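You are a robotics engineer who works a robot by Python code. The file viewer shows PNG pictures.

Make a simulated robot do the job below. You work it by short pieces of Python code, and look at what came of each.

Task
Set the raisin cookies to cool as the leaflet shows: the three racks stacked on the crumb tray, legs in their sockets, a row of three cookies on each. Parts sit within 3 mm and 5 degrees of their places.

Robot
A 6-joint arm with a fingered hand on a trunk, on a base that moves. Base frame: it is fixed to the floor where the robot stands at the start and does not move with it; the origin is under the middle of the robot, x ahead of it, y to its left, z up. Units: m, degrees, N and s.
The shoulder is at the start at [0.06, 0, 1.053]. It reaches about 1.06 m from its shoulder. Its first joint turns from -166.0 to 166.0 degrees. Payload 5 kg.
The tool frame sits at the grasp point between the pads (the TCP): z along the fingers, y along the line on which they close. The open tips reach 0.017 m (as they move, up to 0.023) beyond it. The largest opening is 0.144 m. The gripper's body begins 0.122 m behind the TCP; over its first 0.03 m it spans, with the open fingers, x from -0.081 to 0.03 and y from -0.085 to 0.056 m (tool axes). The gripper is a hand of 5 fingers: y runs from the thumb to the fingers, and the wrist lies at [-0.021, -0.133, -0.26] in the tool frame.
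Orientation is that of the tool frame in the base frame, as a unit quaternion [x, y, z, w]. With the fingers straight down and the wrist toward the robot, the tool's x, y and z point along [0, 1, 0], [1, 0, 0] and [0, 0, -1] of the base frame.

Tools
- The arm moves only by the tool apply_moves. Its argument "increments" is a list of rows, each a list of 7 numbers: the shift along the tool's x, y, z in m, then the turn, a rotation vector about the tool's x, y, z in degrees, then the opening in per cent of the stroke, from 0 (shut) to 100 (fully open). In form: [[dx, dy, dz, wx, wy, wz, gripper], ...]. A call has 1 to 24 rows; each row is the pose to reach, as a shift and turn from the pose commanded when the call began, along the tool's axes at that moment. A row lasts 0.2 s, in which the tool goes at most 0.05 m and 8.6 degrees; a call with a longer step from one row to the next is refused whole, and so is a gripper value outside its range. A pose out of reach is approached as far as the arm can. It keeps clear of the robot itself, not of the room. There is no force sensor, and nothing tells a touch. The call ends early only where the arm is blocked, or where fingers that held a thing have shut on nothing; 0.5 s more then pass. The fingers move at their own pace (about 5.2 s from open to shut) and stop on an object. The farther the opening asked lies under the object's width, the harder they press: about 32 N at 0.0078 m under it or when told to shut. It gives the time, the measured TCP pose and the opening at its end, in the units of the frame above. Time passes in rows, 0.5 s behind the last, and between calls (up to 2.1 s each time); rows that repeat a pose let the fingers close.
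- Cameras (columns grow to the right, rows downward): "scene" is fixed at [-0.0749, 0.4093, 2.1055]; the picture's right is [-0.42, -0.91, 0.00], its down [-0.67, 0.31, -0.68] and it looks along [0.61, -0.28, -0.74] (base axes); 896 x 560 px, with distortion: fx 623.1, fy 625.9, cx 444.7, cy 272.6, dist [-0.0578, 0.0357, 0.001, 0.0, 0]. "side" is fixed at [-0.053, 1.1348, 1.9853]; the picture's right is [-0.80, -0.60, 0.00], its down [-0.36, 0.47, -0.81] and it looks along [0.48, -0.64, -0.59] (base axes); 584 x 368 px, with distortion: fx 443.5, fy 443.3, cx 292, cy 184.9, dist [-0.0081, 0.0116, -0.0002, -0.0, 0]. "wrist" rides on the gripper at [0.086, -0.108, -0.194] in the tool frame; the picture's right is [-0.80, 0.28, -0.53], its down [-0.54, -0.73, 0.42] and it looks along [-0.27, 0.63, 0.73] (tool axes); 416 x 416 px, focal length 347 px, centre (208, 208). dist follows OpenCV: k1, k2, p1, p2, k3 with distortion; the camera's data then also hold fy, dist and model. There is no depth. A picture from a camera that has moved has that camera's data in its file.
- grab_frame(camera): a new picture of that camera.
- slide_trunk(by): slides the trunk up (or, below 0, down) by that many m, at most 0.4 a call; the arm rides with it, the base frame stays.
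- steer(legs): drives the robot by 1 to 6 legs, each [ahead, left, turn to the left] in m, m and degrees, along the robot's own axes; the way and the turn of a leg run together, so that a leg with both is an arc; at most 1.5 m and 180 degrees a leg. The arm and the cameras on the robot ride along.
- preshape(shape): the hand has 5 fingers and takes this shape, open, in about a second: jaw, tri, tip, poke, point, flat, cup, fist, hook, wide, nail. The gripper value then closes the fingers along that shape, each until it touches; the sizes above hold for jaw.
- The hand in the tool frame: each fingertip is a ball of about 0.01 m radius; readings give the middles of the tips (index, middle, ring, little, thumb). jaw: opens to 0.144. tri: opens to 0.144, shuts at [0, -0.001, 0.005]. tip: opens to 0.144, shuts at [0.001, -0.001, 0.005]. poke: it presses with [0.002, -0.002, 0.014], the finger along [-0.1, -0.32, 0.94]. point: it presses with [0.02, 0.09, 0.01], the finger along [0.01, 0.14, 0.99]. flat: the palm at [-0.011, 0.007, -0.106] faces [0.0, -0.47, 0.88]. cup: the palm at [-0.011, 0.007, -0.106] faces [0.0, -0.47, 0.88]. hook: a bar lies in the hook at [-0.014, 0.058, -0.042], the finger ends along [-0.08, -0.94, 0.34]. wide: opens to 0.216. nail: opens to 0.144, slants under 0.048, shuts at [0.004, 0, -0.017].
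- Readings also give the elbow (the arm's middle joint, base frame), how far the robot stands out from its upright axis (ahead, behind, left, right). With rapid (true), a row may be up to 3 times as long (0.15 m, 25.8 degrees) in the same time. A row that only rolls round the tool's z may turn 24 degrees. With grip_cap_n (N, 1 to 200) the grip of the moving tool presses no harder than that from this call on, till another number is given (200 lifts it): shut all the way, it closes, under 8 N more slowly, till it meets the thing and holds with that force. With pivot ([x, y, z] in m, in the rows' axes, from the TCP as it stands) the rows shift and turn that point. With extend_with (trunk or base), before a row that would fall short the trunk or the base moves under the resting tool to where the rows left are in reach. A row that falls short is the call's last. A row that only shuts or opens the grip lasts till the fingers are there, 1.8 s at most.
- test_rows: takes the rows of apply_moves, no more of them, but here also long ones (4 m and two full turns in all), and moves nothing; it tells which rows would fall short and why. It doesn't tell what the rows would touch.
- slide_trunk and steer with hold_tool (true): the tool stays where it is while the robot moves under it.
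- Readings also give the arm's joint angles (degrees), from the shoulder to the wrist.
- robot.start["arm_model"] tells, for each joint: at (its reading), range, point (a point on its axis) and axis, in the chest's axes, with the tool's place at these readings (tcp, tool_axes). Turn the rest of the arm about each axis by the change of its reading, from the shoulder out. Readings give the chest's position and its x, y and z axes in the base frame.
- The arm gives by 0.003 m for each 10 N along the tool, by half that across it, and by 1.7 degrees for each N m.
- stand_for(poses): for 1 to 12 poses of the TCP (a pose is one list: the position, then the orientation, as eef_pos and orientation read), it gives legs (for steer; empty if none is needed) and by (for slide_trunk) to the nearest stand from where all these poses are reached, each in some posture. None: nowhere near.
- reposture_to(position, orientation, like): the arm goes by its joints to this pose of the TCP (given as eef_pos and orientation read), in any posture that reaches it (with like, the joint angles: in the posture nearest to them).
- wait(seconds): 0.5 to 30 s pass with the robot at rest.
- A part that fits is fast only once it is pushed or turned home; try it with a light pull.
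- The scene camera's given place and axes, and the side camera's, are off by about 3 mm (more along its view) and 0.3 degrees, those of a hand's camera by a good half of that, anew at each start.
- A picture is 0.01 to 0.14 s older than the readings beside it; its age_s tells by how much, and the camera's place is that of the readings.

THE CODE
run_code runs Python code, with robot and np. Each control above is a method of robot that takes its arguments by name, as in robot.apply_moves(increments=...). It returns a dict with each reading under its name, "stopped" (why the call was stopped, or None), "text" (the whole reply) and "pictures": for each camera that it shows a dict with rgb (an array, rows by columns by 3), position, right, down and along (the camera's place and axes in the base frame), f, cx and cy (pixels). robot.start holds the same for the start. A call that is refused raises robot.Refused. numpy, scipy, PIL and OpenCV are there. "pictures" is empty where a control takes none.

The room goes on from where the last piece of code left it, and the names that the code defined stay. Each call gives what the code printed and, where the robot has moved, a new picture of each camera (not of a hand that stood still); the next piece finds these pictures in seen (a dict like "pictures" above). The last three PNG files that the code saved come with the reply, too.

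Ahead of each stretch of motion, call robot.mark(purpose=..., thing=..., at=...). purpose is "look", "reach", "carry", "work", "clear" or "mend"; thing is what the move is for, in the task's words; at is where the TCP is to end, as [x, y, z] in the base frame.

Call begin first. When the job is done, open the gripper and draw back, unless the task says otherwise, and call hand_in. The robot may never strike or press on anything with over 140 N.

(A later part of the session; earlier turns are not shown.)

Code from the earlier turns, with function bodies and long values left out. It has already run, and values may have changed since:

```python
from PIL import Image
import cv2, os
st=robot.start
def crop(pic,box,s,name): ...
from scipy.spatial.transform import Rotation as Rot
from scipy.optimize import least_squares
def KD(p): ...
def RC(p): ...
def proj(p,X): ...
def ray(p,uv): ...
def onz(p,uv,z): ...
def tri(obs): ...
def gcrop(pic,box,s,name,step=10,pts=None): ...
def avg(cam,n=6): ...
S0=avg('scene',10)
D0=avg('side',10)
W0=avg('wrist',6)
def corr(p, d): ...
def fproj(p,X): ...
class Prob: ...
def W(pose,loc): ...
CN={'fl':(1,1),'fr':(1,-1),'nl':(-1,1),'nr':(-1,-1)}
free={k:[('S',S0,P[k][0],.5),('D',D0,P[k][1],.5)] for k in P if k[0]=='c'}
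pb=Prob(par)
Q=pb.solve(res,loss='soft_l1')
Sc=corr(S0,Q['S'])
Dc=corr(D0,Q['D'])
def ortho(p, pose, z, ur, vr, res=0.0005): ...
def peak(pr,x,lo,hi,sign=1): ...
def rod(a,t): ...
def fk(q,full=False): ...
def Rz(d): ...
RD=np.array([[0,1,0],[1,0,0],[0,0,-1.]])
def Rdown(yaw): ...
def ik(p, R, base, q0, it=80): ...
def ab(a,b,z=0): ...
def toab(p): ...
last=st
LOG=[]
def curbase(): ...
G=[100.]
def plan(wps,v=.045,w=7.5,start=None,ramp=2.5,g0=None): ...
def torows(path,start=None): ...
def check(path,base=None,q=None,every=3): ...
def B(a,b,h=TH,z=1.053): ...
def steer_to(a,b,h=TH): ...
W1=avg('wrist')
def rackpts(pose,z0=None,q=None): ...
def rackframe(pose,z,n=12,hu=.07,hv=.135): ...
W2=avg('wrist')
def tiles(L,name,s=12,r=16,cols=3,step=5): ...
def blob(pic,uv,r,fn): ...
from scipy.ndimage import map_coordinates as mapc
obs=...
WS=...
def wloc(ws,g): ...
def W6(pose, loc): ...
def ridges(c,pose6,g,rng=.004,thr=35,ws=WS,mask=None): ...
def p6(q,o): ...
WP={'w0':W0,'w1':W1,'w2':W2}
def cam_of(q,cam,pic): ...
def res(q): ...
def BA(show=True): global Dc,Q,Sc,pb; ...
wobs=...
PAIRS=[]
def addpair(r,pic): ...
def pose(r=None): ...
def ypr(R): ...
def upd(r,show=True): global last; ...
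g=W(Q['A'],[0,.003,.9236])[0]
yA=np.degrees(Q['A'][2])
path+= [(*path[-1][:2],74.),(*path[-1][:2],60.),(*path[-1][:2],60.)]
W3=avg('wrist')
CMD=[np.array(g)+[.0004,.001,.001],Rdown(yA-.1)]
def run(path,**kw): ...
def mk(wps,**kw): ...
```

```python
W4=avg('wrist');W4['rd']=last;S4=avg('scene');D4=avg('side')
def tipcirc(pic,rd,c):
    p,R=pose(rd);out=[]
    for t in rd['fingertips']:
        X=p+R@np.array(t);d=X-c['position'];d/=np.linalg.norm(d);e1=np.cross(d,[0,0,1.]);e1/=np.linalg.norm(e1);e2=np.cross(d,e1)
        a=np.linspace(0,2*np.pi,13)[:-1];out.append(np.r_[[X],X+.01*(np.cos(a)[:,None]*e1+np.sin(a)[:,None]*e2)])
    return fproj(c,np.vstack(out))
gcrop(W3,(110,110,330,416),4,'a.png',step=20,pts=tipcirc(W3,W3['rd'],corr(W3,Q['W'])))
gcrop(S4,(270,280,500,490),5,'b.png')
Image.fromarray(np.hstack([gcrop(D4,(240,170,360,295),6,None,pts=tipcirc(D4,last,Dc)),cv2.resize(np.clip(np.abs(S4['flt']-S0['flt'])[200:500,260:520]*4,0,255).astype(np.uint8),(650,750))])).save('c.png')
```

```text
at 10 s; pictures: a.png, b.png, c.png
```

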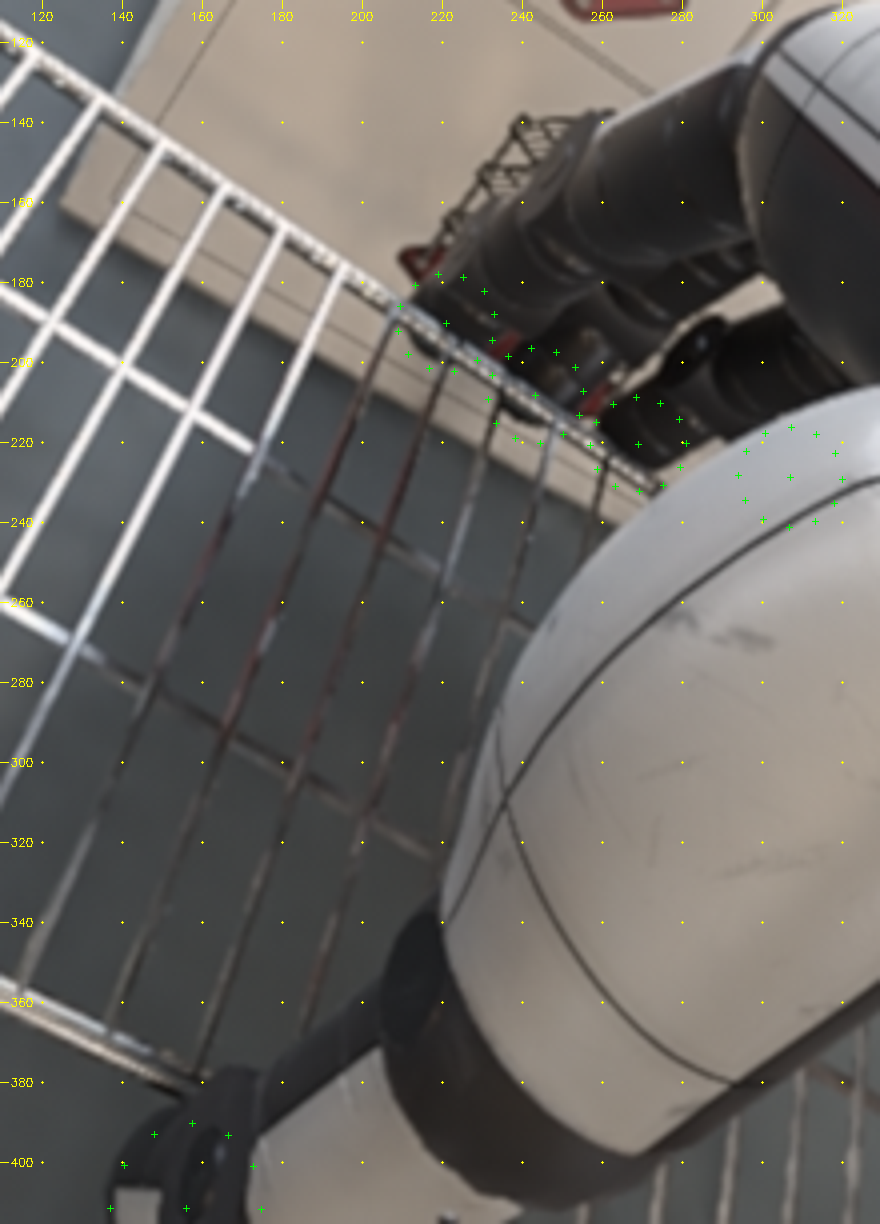

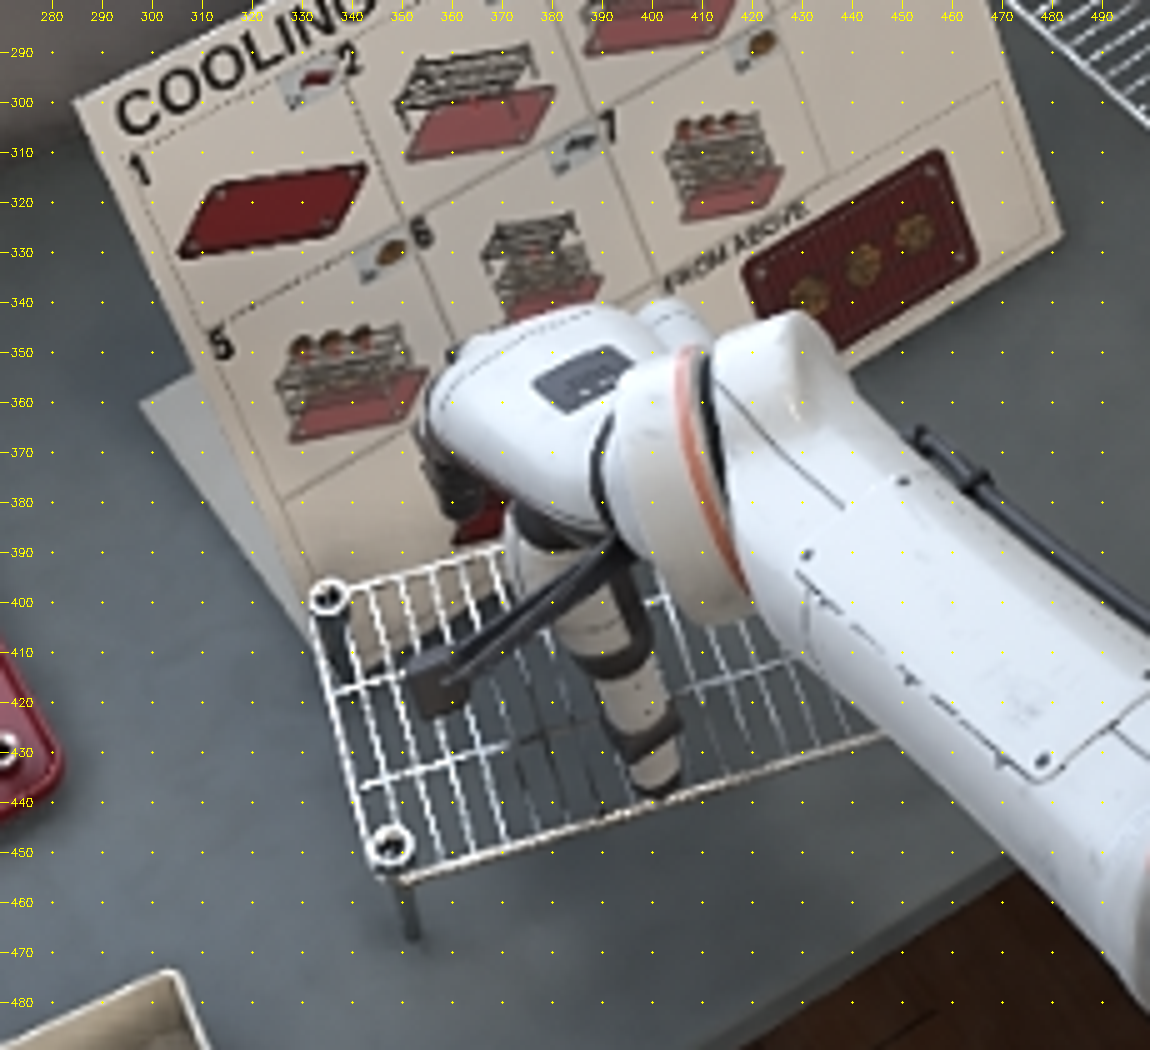

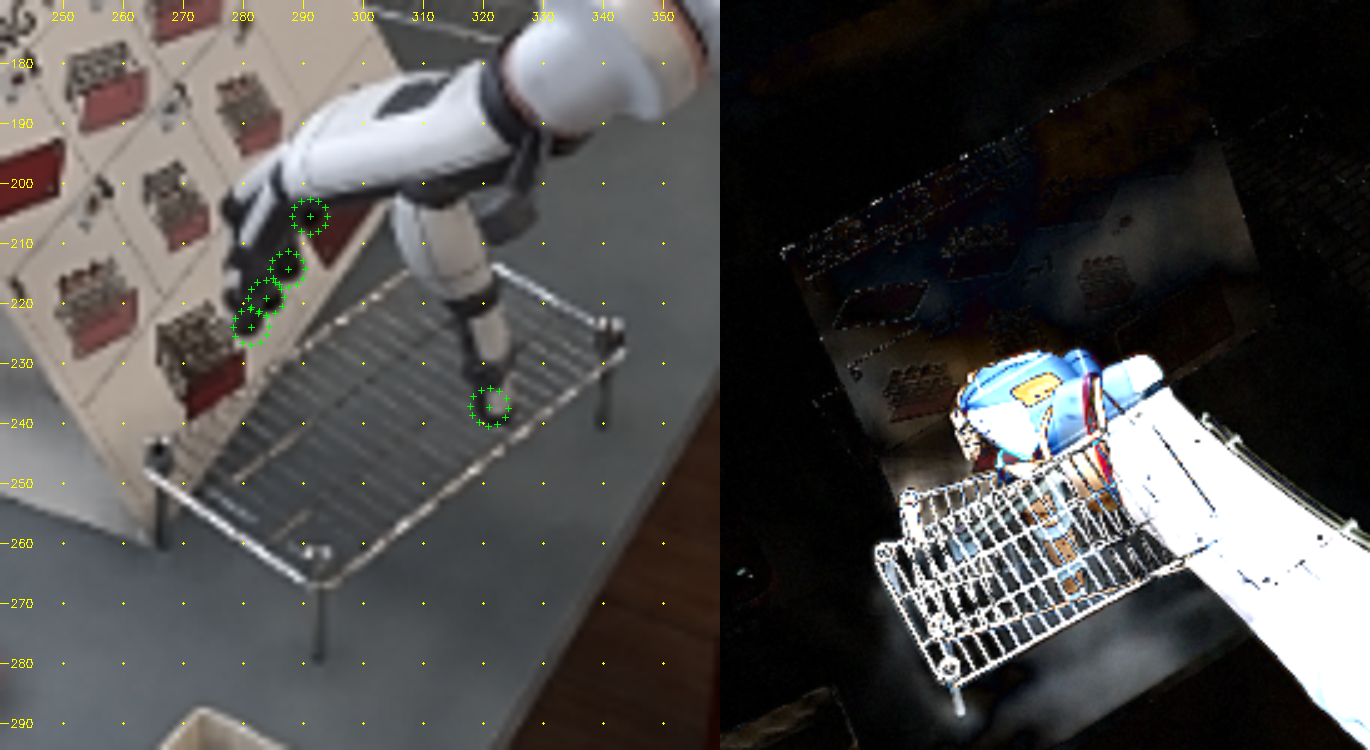

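```python
def toolplane(c,rd,x,res=.0004):
    p,R=pose(rd);y=np.arange(.125,-.125,-res);z=np.arange(-.15,.03,res);Y,Z=np.meshgrid(y,z)
    X=p+np.c_[np.full(Y.size,x),Y.ravel(),Z.ravel()]@R.T;uv=fproj(c,X).astype(np.float32).reshape(Y.shape+(2,))
    im=cv2.remap((255*(c['flt']/255)**.6).astype(np.uint8),uv[...,0],uv[...,1],cv2.INTER_CUBIC)
    for yy in np.arange(-.12,.121,.01):
        for zz in np.arange(-.15,.03,.01): cv2.circle(im,(int((.125-yy)/res),int((zz+.15)/res)),1,(255,0,0) if abs(zz)<1e-6 or abs(yy)<1e-6 else (255,255,0),-1)
    for t in rd['fingertips'][::4]: cv2.circle(im,(int((.125-t[1])/res),int((t[2]+.15)/res)),int(.01/res),(0,255,0),1)
    return im
Image.fromarray(np.vstack([np.hstack([toolplane(Sc,st,0.),toolplane(Dc,st,0.003)]),np.hstack([toolplane(Sc,st,0.009),toolplane(corr(D4,Q['D']),last,0.003)])])).save('a.png')
def sockloc(c,l='rs'): return [CN[c][0]*Q['h'][0],CN[c][1]*Q['h'][1],Q['z'][2] if l=='rs' else .001]
def fitrack(p0,cams,pts=(),flat=False,show=True,rng=(.005,.004,.003),thr=35,mask=None):
    p=np.array(p0,float);pr=p.copy()
    def solve(p,R):
        def f(x):
            r=[(x-pr)/([.05,.05,.5,.0005,.001,.001] if flat else [.05,.05,.5,.02,.1,.1])]
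            for c,loc,uv,sg in pts: r.append((fproj(c,W6(x,loc))[0]-uv)/sg)
            for c,(ws,uv,n) in R:
                if len(ws): r.append(((fproj(c,W6(x,wloc(ws,Q['g'])))-uv)*n).sum(1)/.35)
            return np.concatenate(r)
        return least_squares(f,p,x_scale=1e-3,loss='cauchy' if R else 'linear')
    if len(pts): p=solve(p,[]).x
    for g in rng:
        R=[(c,ridges(c,p,Q['g'],g,thr,mask=mask if c['f']<400 else None)) for c in cams];s=solve(p,R);p=s.x
    if show: print('pose',p[[0,1,3]],'deg',np.degrees(p[[2,4,5]]).round(2),'n',[len(r[1][0]) for r in R],'med',np.median(abs(s.fun)).round(2),'pts',s.fun[6:6+2*len(pts)].round(1),'sd',np.sqrt(np.diag(np.linalg.inv(s.jac.T@s.jac))).round(4))
    return p
def model(p):
    t=np.linspace(-.85,.85,9);z=.065+0*t
    return W6(p,np.r_[[sockloc(c,l) for c in CN for l in('rs','leg')],np.c_[t*0+.07,t*.135,z],np.c_[t*0-.07,t*.135,z],np.c_[t*.07,t*0+.135,z],np.c_[t*.07,t*0-.135,z]])
cW=lambda p:corr(p,Q['W']);cS=lambda p:corr(p,Q['S']);cD=lambda p:corr(p,Q['D'])
print(p6(Q,'A'))
p3=fitrack(p6(Q,'A'),[cW(W3)],[(cW(W3),sockloc('fl'),(95.5,102.5),1)])
p3=fitrack(p6(Q,'A'),[cW(W3)],[(cW(W3),sockloc('fl'),(95.5,102.5),1)],flat=True)
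p4=fitrack(p6(Q,'A'),[cW(W4),cS(S4)],[(cS(S4),sockloc('fl'),(335.2,399),.3),(cS(S4),sockloc('nl'),(348.1,448.5),.3),(cW(W4),sockloc('fl'),(138.5,175),1),(cW(W4),sockloc('nl'),(34.5,267.5),1),(cD(D4),sockloc('nr','leg'),(339.8,240.5),.5)])
gcrop(W4,(0,130,280,416),4,'b.png',step=20,pts=fproj(cW(W4),model(p4)))
print(toab(W6(p4,[sockloc(c,'leg') for c in CN])),'leaf corner',toab(onz(cW(W2),(100.5,189),.8645)))
```

```text
[0.579  0.2275 0.1251 0.8636 0.     0.    ]
pose [0.5821 0.2285 0.864 ] deg [7.18 0.07 0.31] n [61] med 0.11 pts [-0.3  0. ] sd [0.0004 0.0003 0.0009 0.0004 0.0048 0.0049]
pose [0.5826 0.2285 0.8639] deg [7.2  0.01 0.01] n [61] med 0.12 pts [-0.3 -0.1] sd [0.0002 0.0001 0.0008 0.0002 0.001  0.001 ]
pose [0.59   0.2072 0.8633] deg [-6.05  0.04  0.28] n [58, 51] med 0.17 pts [-0.1  0.7 -0.7  1.  -0.2  0.3 -0.7  0.4  0.3  0.4] sd [0.0007 0.0003 0.0013 0.0006 0.0045 0.0076]
[[ 0.7087  0.212   0.864 ]
 [ 0.6412 -0.0307  0.8639]
 [ 0.5911  0.2447  0.8646]
 [ 0.5236  0.002   0.8645]] leaf corner [0.7139 0.2144 0.8645]
at 10 s; pictures: a.png, b.png
```

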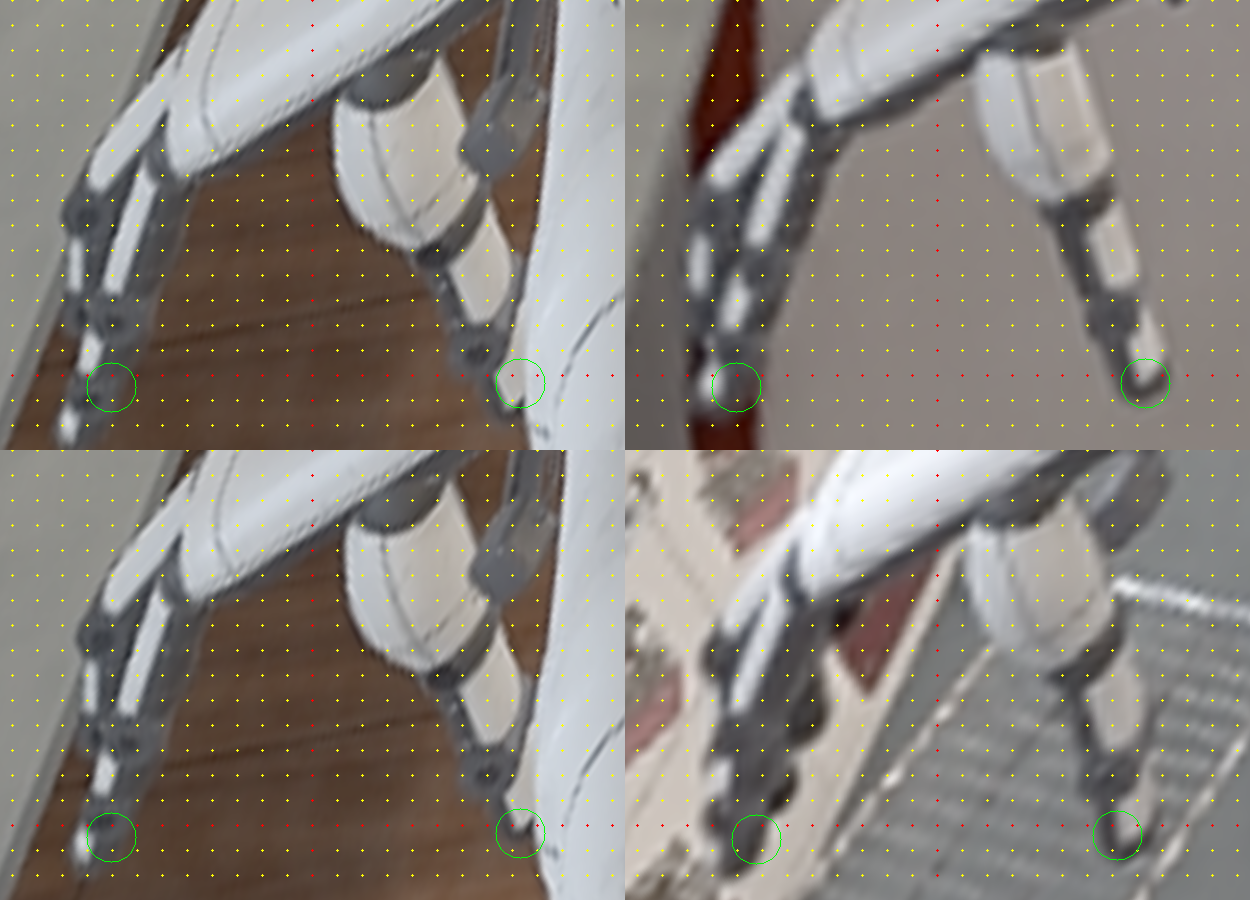

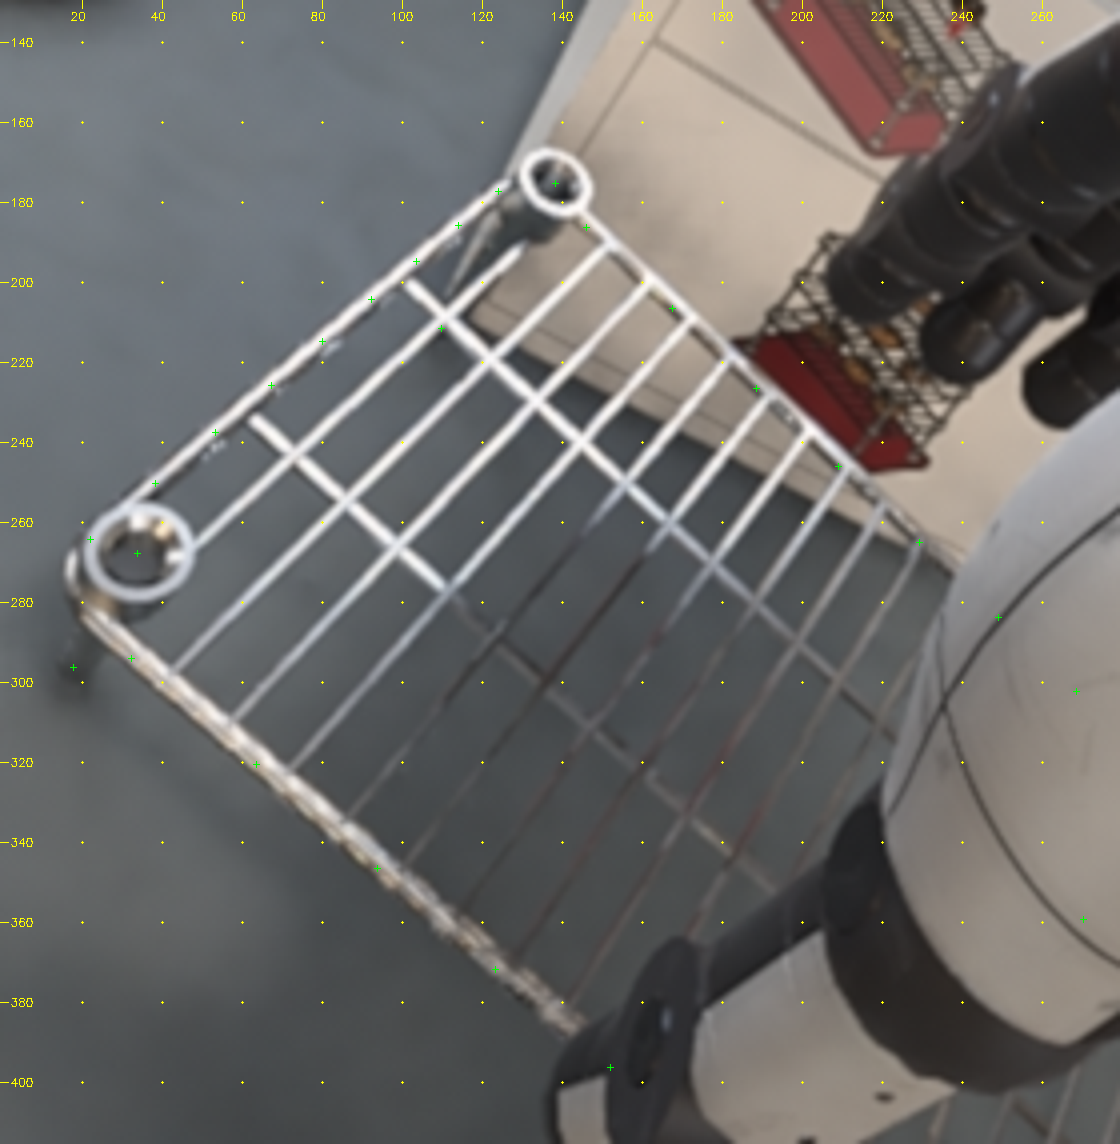

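```python
g=W(p4,[0,.007,.921])[0];yA=np.degrees(p4[2])
robot.mark(purpose='mend',thing='first rack',at=g.tolist())
path=mk([(g+[0,0,.04],yA,77),(g,yA,77)],v=.013,w=3.5,g0=77)
print(len(path),[round(p[2],3) for p,_,_ in path])
path+=[(*path[-1][:2],58.)]*7
run(path,grip_cap_n=15);print(last['fingertips'])
W5=avg('wrist',3);W5['rd']=last
p5=fitrack(p4+[.002,0,0,0,0,0],[cW(W5)])
gcrop(W5,(110,110,330,416),4,'a.png',step=20,pts=tipcirc(W5,last,cW(W5)))
```

```text
10 [np.float64(1.002), np.float64(0.997), np.float64(0.989), np.float64(0.98), np.float64(0.97), np.float64(0.958), np.float64(0.945), np.float64(0.933), np.float64(0.925), np.float64(0.921)]
t 14.3 stop None pos [0.591  0.2154 0.9233] read-pos [ 0.6 -1.2 -0.1] ypr [-5.92 -0.28  0.27] w 0.1416 q [  2.  -1.   0. 129. -33.  20.  33.] base [0.021, 0.1423, 9.2]
miss mm [0.2 1.2 2.3] deg [ 0.24 -0.31  0.13]
[[0.0077, 0.0828, 0.0034], [-0.0154, 0.0779, 0.0048], [-0.0392, 0.0791, 0.0], [-0.0604, 0.0767, -0.0248], [0.0004, -0.0854, 0.002]]
pose [0.5888 0.2079 0.8626] deg [-6.11  0.43  0.03] n [66] med 0.08 pts [] sd [0.0004 0.0001 0.0009 0.0002 0.0016 0.0045]
at 14 s; pictures: scene, wrist, side, a.png
```

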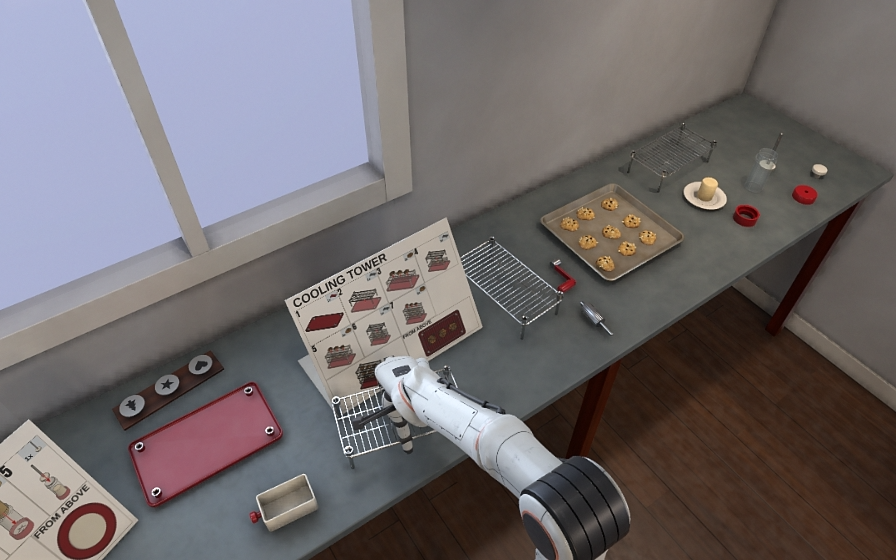

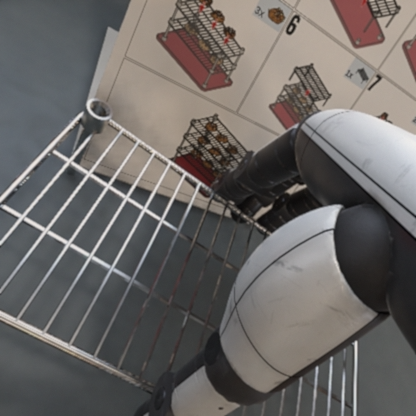

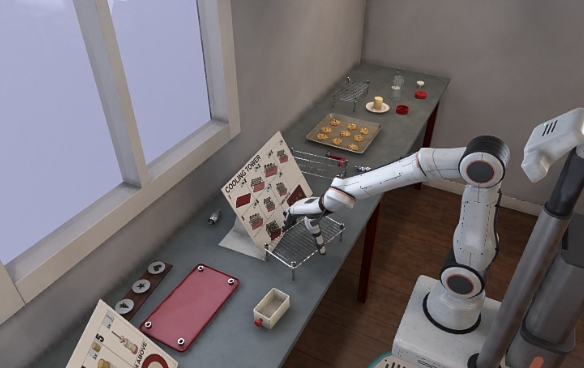

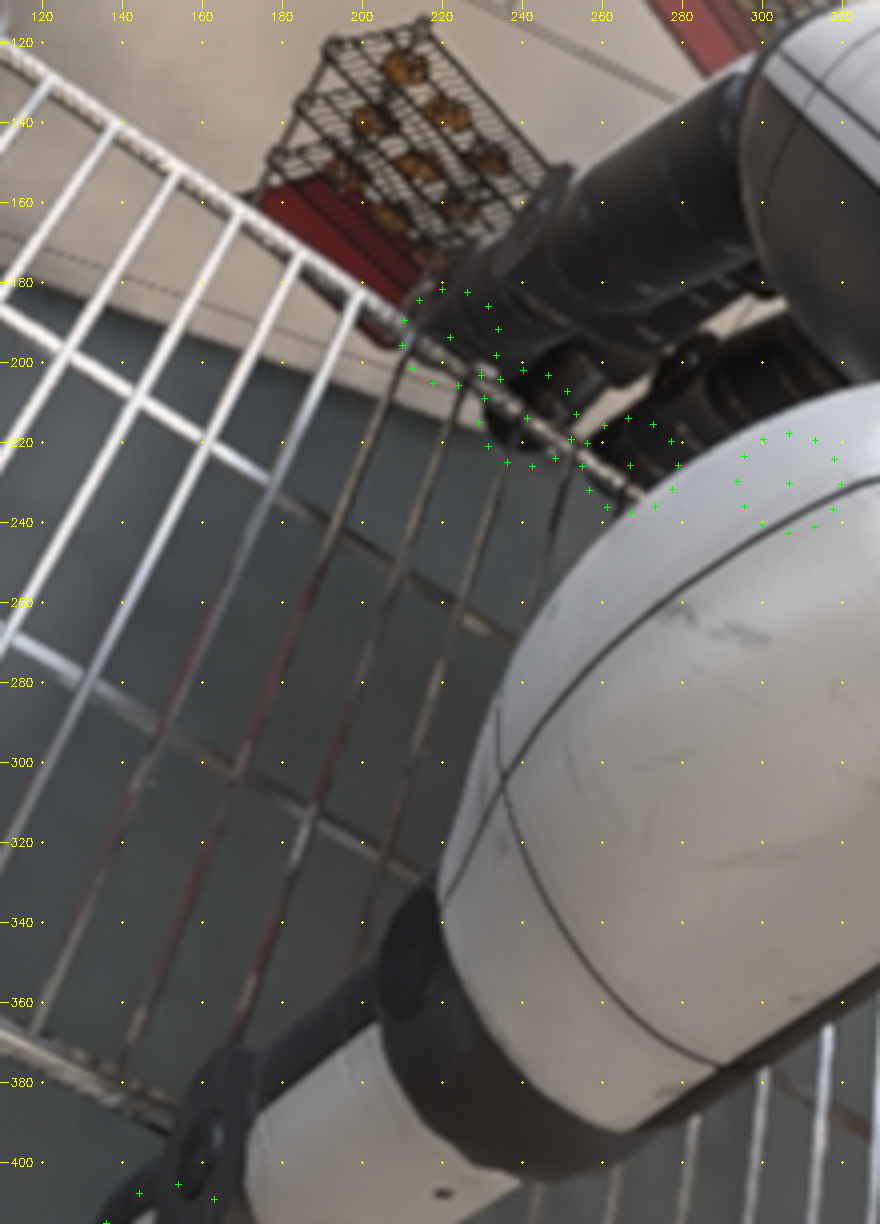

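```python
def inhand(p6_,rd=None):
    p,R=pose(rd);Rr=Rot.from_euler('ZXY',[p6_[2],p6_[4],p6_[5]]).as_matrix()
    t=R.T@(W6(p6_,[0,0,.065])[0]-p);M=R.T@Rr
    print('in hand: centre',(t*1e3).round(1),'rot(u,v,z)',Rot.from_matrix(RD@M).as_rotvec(degrees=True).round(2));return t,M
def predict(tM,pr=None):
    p,R=pr or pose();Rr=R@tM[1];o=p+R@tM[0]-Rr@[0,0,.065];e=Rot.from_matrix(Rr).as_euler('ZXY');return np.array([o[0],o[1],e[0],o[2],e[1],e[2]])
h5=inhand(p5)
robot.mark(purpose='carry',thing='first rack',at=[float(Q['T'][0]),float(Q['T'][1]),.93])
run(mk([(CMD[0]+[0,0,.012],None,None)],v=.003));print(last['fingertips'])
W6_=avg('wrist',3);W6_['rd']=last
p6_=fitrack((predict(h5)+p5)/2,[cW(W6_)]);h6=inhand(p6_)
gcrop(W6_,(0,60,330,416),3,'a.png',step=20,pts=fproj(cW(W6_),model(p6_)))
```

```text
in hand: centre [-8.2 -1.4 -4.3] rot(u,v,z) [ 0.16  0.32 -0.19]
t 15.9 stop None pos [0.5906 0.2151 0.9338] read-pos [ 0.   0.2 -1.1] ypr [-5.95 -0.01  0.13] w 0.1413 q [  2.  -2.   0. 128. -31.  22.  30.] base [0.021, 0.1423, 9.2]
miss mm [-0.2  0.9  0.8] deg [ 0.13 -0.02  0.1 ]
[[0.0079, 0.0826, 0.0042], [-0.016, 0.0787, 0.0049], [-0.0392, 0.0791, 0.0], [-0.0604, 0.0767, -0.0248], [0.0004, -0.0854, 0.002]]
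pose [0.5867 0.2038 0.8722] deg [-5.99 -2.94  1.2 ] n [66] med 0.09 pts [] sd [0.0004 0.0001 0.0009 0.0002 0.0018 0.0049]
in hand: centre [-8.3 -1.3 -3.3] rot(u,v,z) [-3.07  1.21 -0.07]
at 16 s; pictures: scene, wrist, side, a.png
```

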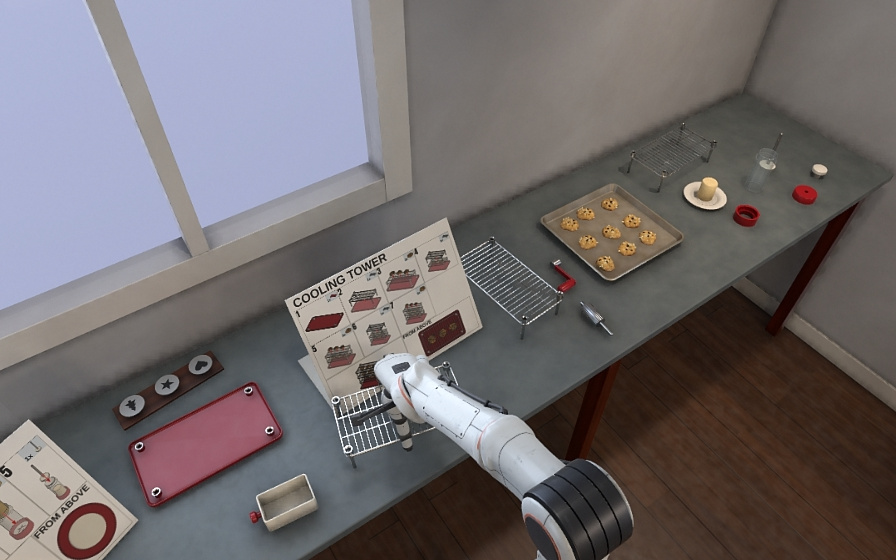

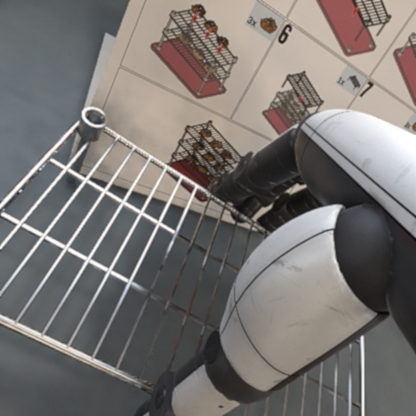

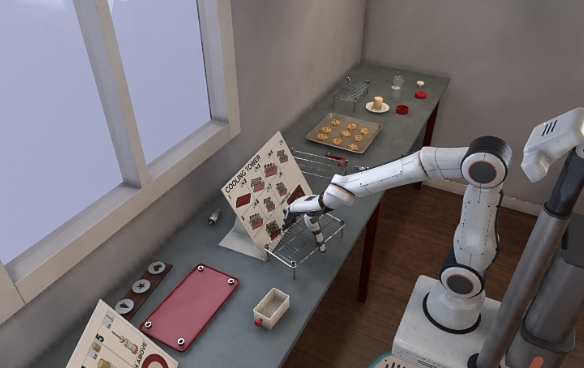

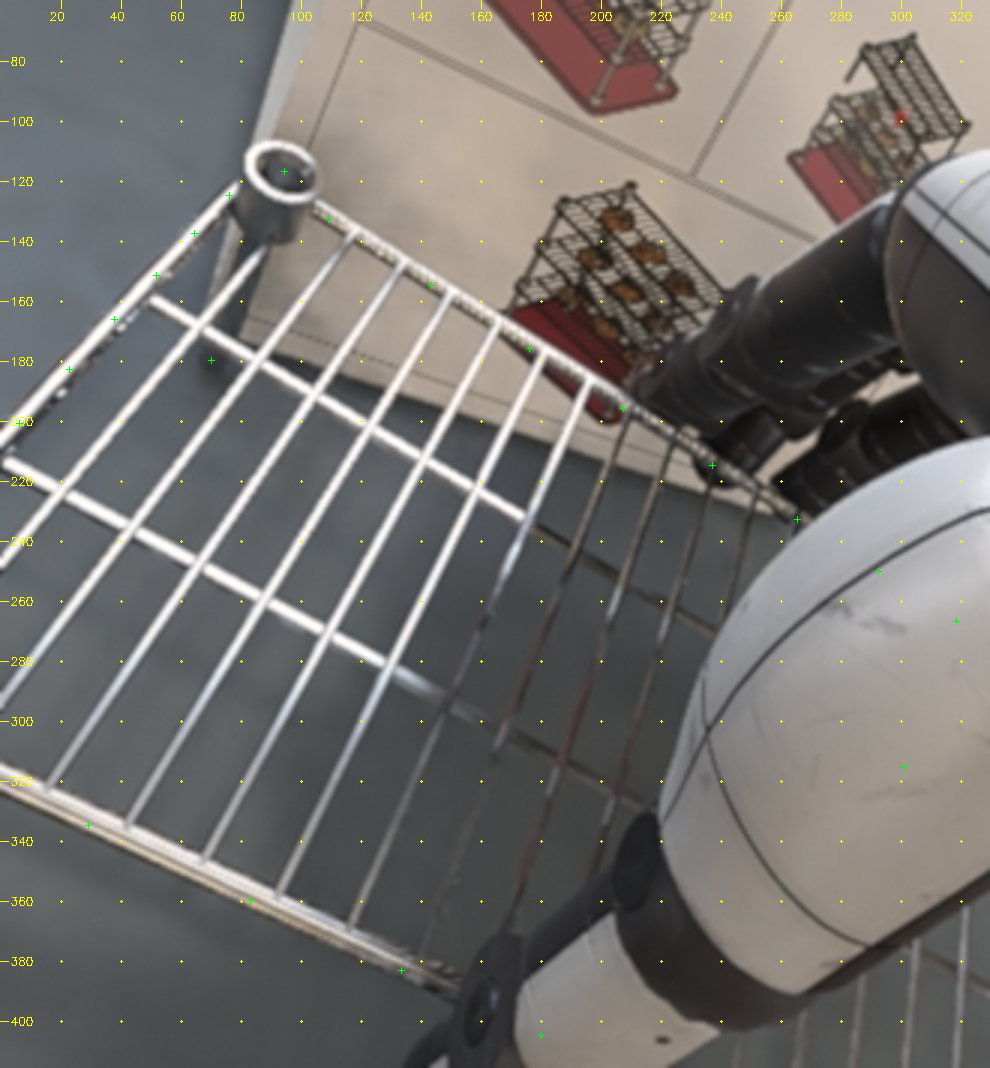

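```python
run(mk([(CMD[0]+[0,0,.010],None,None)],v=.003));print(last['fingertips'])
W7=avg('wrist',3);W7['rd']=last
for t in (0,-1.5,-3,-4.5):
    pp=predict((h6[0],h6[1]@rod(np.array([1.,0,0]),np.radians(t))))
    p7=fitrack(pp,[cW(W7)]);h7=inhand(p7)
gcrop(W7,(0,60,330,416),3,'a.png',step=20,pts=fproj(cW(W7),model(predict(h6))))
```

```text
t 17.4 stop None pos [0.5904 0.2142 0.9434] read-pos [ 0.2  0.4 -0.4] ypr [-5.93  0.02  0.18] w 0.1413 q [  2.  -2.   0. 128. -30.  23.  28.] base [0.021, 0.1423, 9.2]
miss mm [-0.3 -0.   0.4] deg [ 0.18 -0.    0.12]
[[0.0088, 0.0813, 0.0052], [-0.016, 0.0787, 0.0049], [-0.0392, 0.0791, 0.0], [-0.0604, 0.0767, -0.0248], [0.0004, -0.0854, 0.002]]
pose [0.5852 0.1983 0.8815] deg [-5.81 -6.95  2.15] n [73] med 0.1 pts [] sd [0.0004 0.0002 0.0008 0.0004 0.0042 0.0046]
in hand: centre [-8.5 -1.1 -2.6] rot(u,v,z) [-7.13  2.12 -0.01]
pose [0.5852 0.1983 0.8815] deg [-5.81 -6.95  2.15] n [73] med 0.1 pts [] sd [0.0004 0.0002 0.0008 0.0004 0.0042 0.0046]
in hand: centre [-8.5 -1.1 -2.6] rot(u,v,z) [-7.13  2.12 -0.01]
pose [0.5852 0.1983 0.8815] deg [-5.81 -6.96  2.15] n [73] med 0.1 pts [] sd [0.0004 0.0002 0.0008 0.0004 0.0042 0.0046]
in hand: centre [-8.5 -1.1 -2.6] rot(u,v,z) [-7.14  2.12 -0.01]
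pose [0.5852 0.1983 0.8815] deg [-5.81 -6.96  2.15] n [73] med 0.1 pts [] sd [0.0004 0.0002 0.0008 0.0004 0.0042 0.0046]
in hand: centre [-8.5 -1.1 -2.6] rot(u,v,z) [-7.14  2.12 -0.01]
at 17 s; pictures: scene, wrist, side, a.png
```

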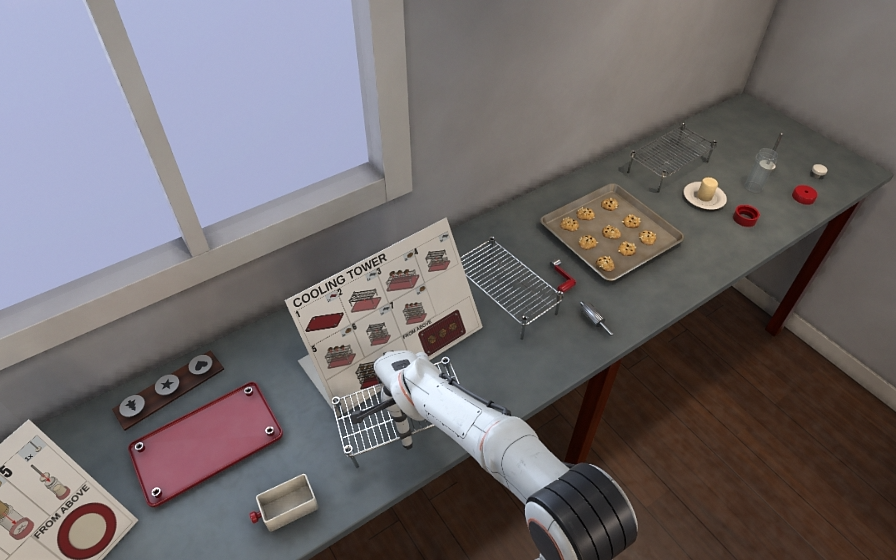

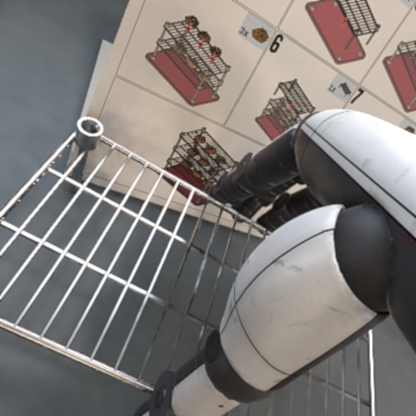

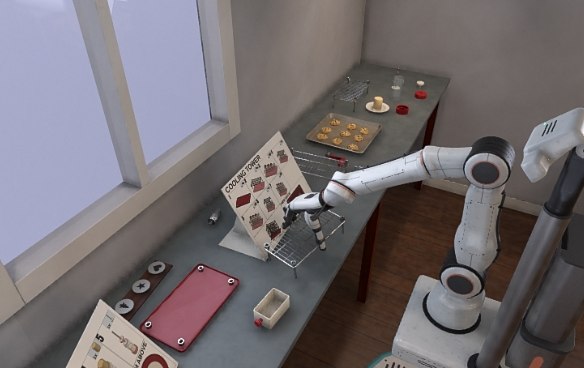

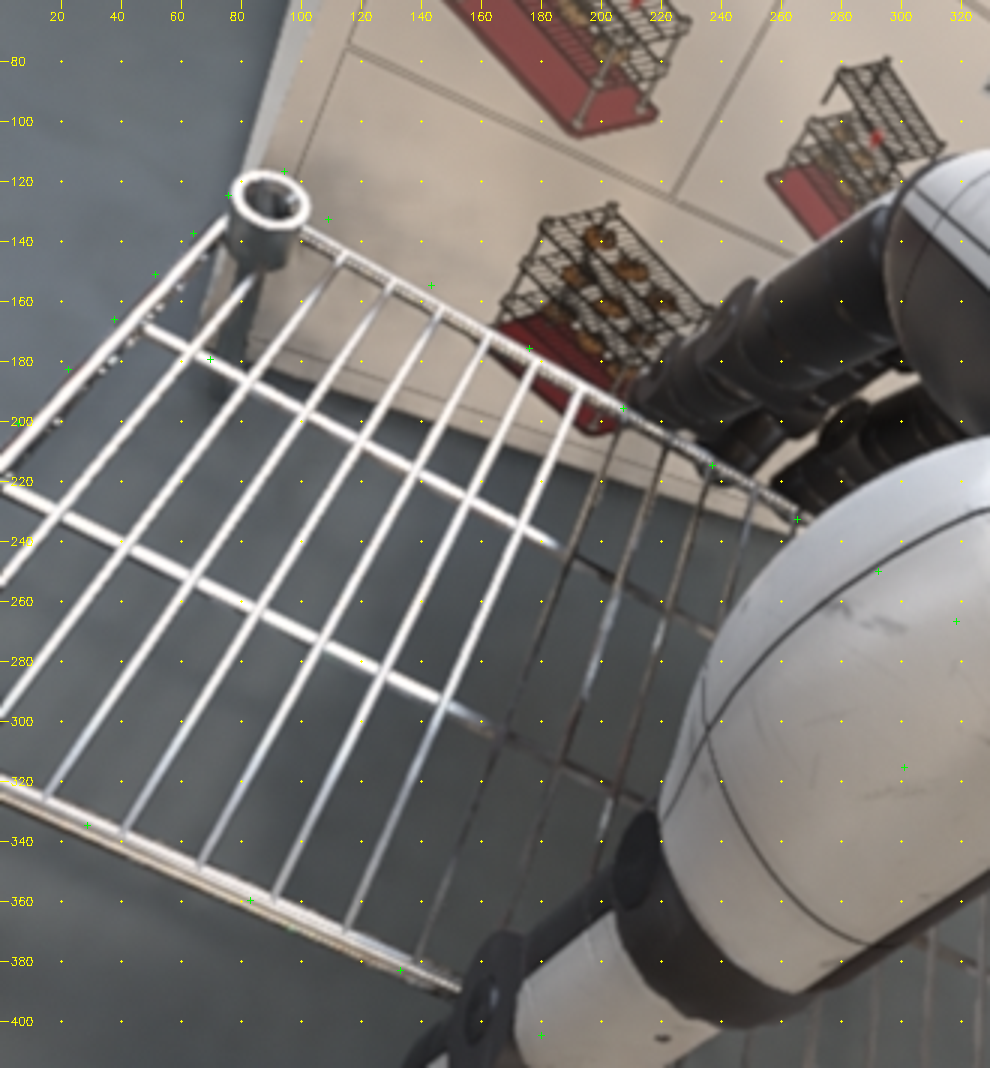

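```python
g=W(p5,[-.002,.0195,.917])[0]
robot.mark(purpose='mend',thing='first rack',at=g.tolist())
R_=CMD[1];p_=CMD[0]-[0,0,.021]
path=mk([(p_,None,None)],v=.006)+[(p_,R_,77.)]*4
path+=plan([(g,None,77)],v=.008,start=(p_,R_),g0=77)+[(g,R_,56.)]*8
run(path,grip_cap_n=28);print(last['fingertips'])
W5=avg('wrist',3);W5['rd']=last
p5=fitrack(p5,[cW(W5)]);h5=inhand(p5)
gcrop(W5,(0,60,330,416),3,'a.png',step=20,pts=fproj(cW(W5),model(p5)))
```

```text
t 23.9 stop None pos [0.5904 0.2275 0.9203] read-pos [-0.4  0.3 -0.2] ypr [-5.93 -0.49  0.26] w 0.1429 q [ -0.  -0.   0. 129. -38.  20.  39.] base [0.021, 0.1423, 9.2]
miss mm [ 1.6 -0.   3.3] deg [ 0.2  -0.51  0.12]
[[0.0092, 0.0843, 0.0024], [-0.0169, 0.0789, 0.0057], [-0.0384, 0.0786, -0.0002], [-0.0605, 0.075, -0.0236], [-0.0004, -0.0888, 0.0011]]
pose [0.5863 0.2067 0.8637] deg [-6.3   0.29 -0.15] n [65] med 0.19 pts [] sd [0.0005 0.0002 0.0011 0.0002 0.0019 0.0052]
in hand: centre [-21.4  -2.   -8.5] rot(u,v,z) [ 0.03  0.34 -0.38]
at 24 s; pictures: scene, wrist, side, a.png
```

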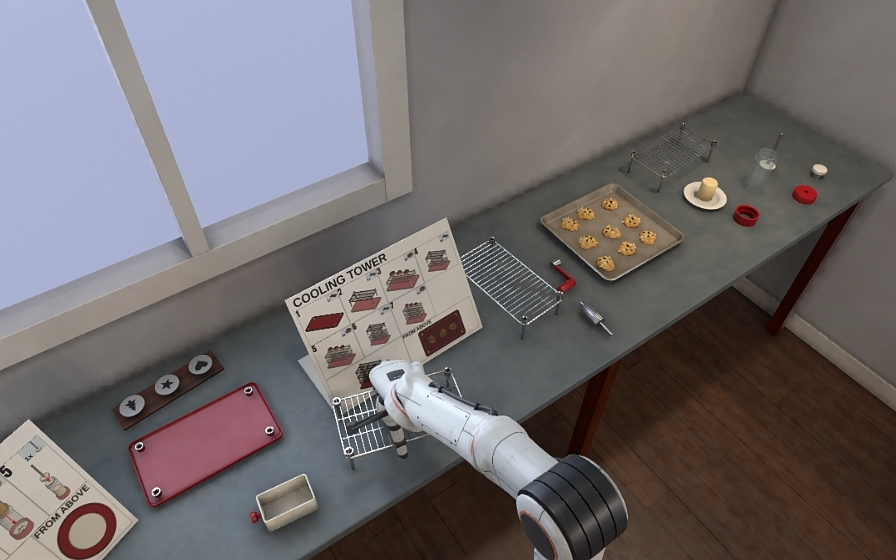

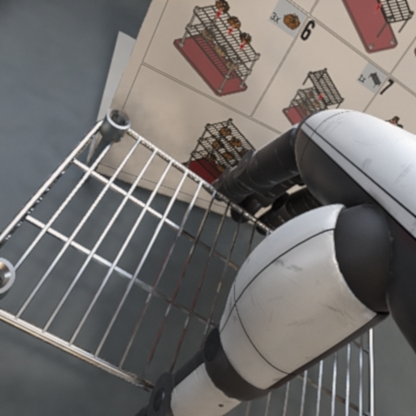

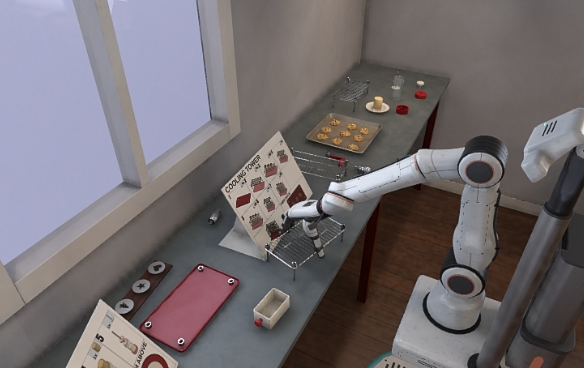

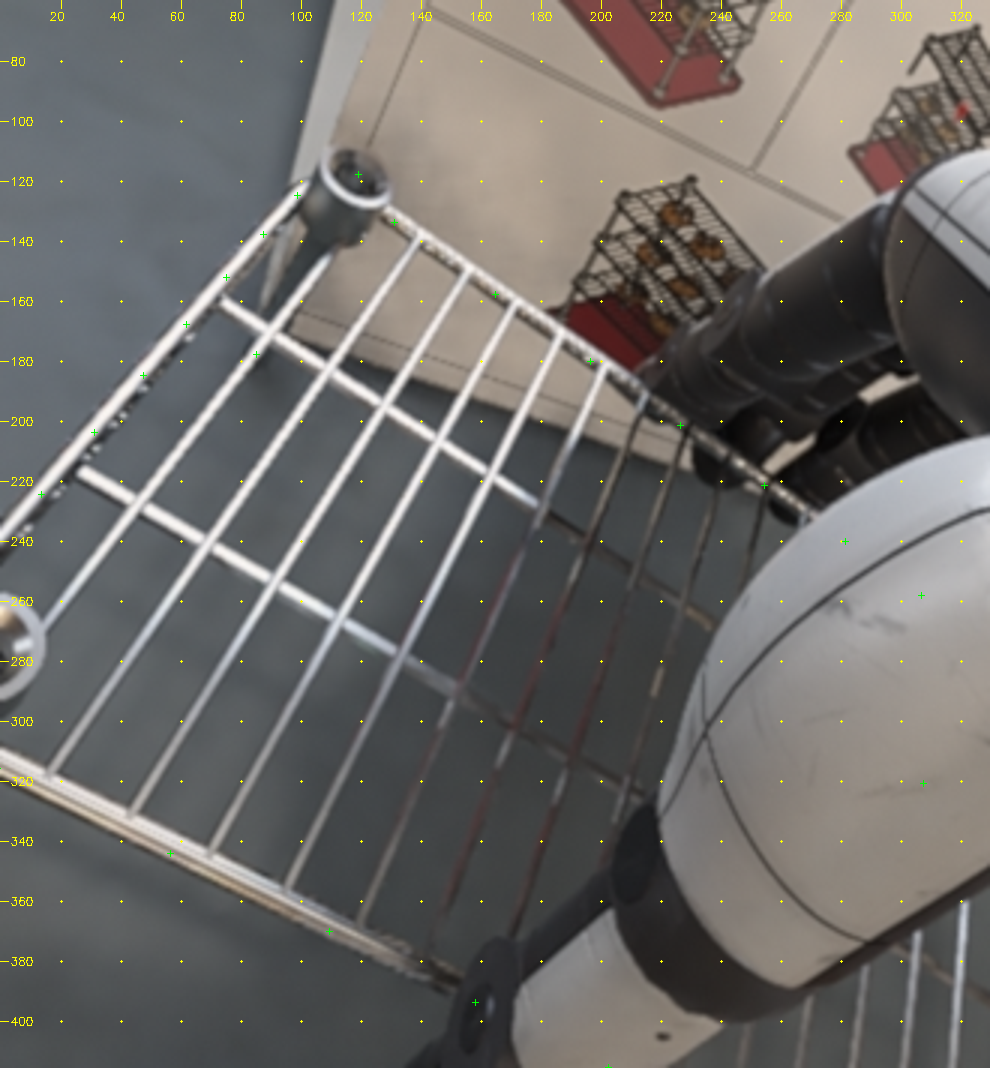

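```python
robot.mark(purpose='carry',thing='first rack',at=[float(Q['T'][0]),float(Q['T'][1]),.93])
run(mk([(CMD[0]+[0,0,.016],None,None)],v=.004));print(last['fingertips'])
W7=avg('wrist',3);W7['rd']=last
for t in (3,0,-3):
    pp=predict((h5[0],h5[1]@rod(np.array([1.,0,0]),np.radians(t))))
    p7=fitrack(pp,[cW(W7)]);h7=inhand(p7)
print(W6(p7,[sockloc(c,'leg') for c in CN])[:,2])
gcrop(W7,(0,60,330,416),3,'a.png',step=20,pts=fproj(cW(W7),model(predict(h5))))
```

```text
t 25.6 stop None pos [0.5878 0.2284 0.9336] read-pos [ 1.9 -0.4 -0.2] ypr [-5.95  0.04  0.08] w 0.1418 q [ -0.  -2.   0. 128. -34.  23.  34.] base [0.021, 0.1423, 9.2]
miss mm [-1.   1.   0.6] deg [0.08 0.03 0.1 ]
[[0.0089, 0.0819, 0.0043], [-0.016, 0.0778, 0.0062], [-0.0389, 0.0778, 0.0003], [-0.0605, 0.075, -0.0236], [0.0004, -0.086, 0.0019]]
pose [0.5807 0.2036 0.8735] deg [-6.1  -3.11  2.44] n [59] med 0.15 pts [] sd [0.0005 0.0002 0.001  0.0002 0.0018 0.0053]
in hand: centre [-21.9  -1.8  -4.8] rot(u,v,z) [-3.19  2.4  -0.22]
pose [0.5805 0.2036 0.8736] deg [-6.13 -3.08  2.49] n [61] med 0.12 pts [] sd [0.0005 0.0002 0.001  0.0002 0.0019 0.0053]
in hand: centre [-21.9  -1.9  -4.9] rot(u,v,z) [-3.15  2.45 -0.24]
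pose [0.5805 0.2036 0.8736] deg [-6.13 -3.08  2.48] n [61] med 0.11 pts [] sd [0.0005 0.0002 0.001  0.0002 0.0019 0.0053]
in hand: centre [-21.9  -1.9  -4.9] rot(u,v,z) [-3.15  2.45 -0.24]
[0.8652 0.8787 0.8705 0.884 ]
at 26 s; pictures: scene, wrist, side, a.png
```

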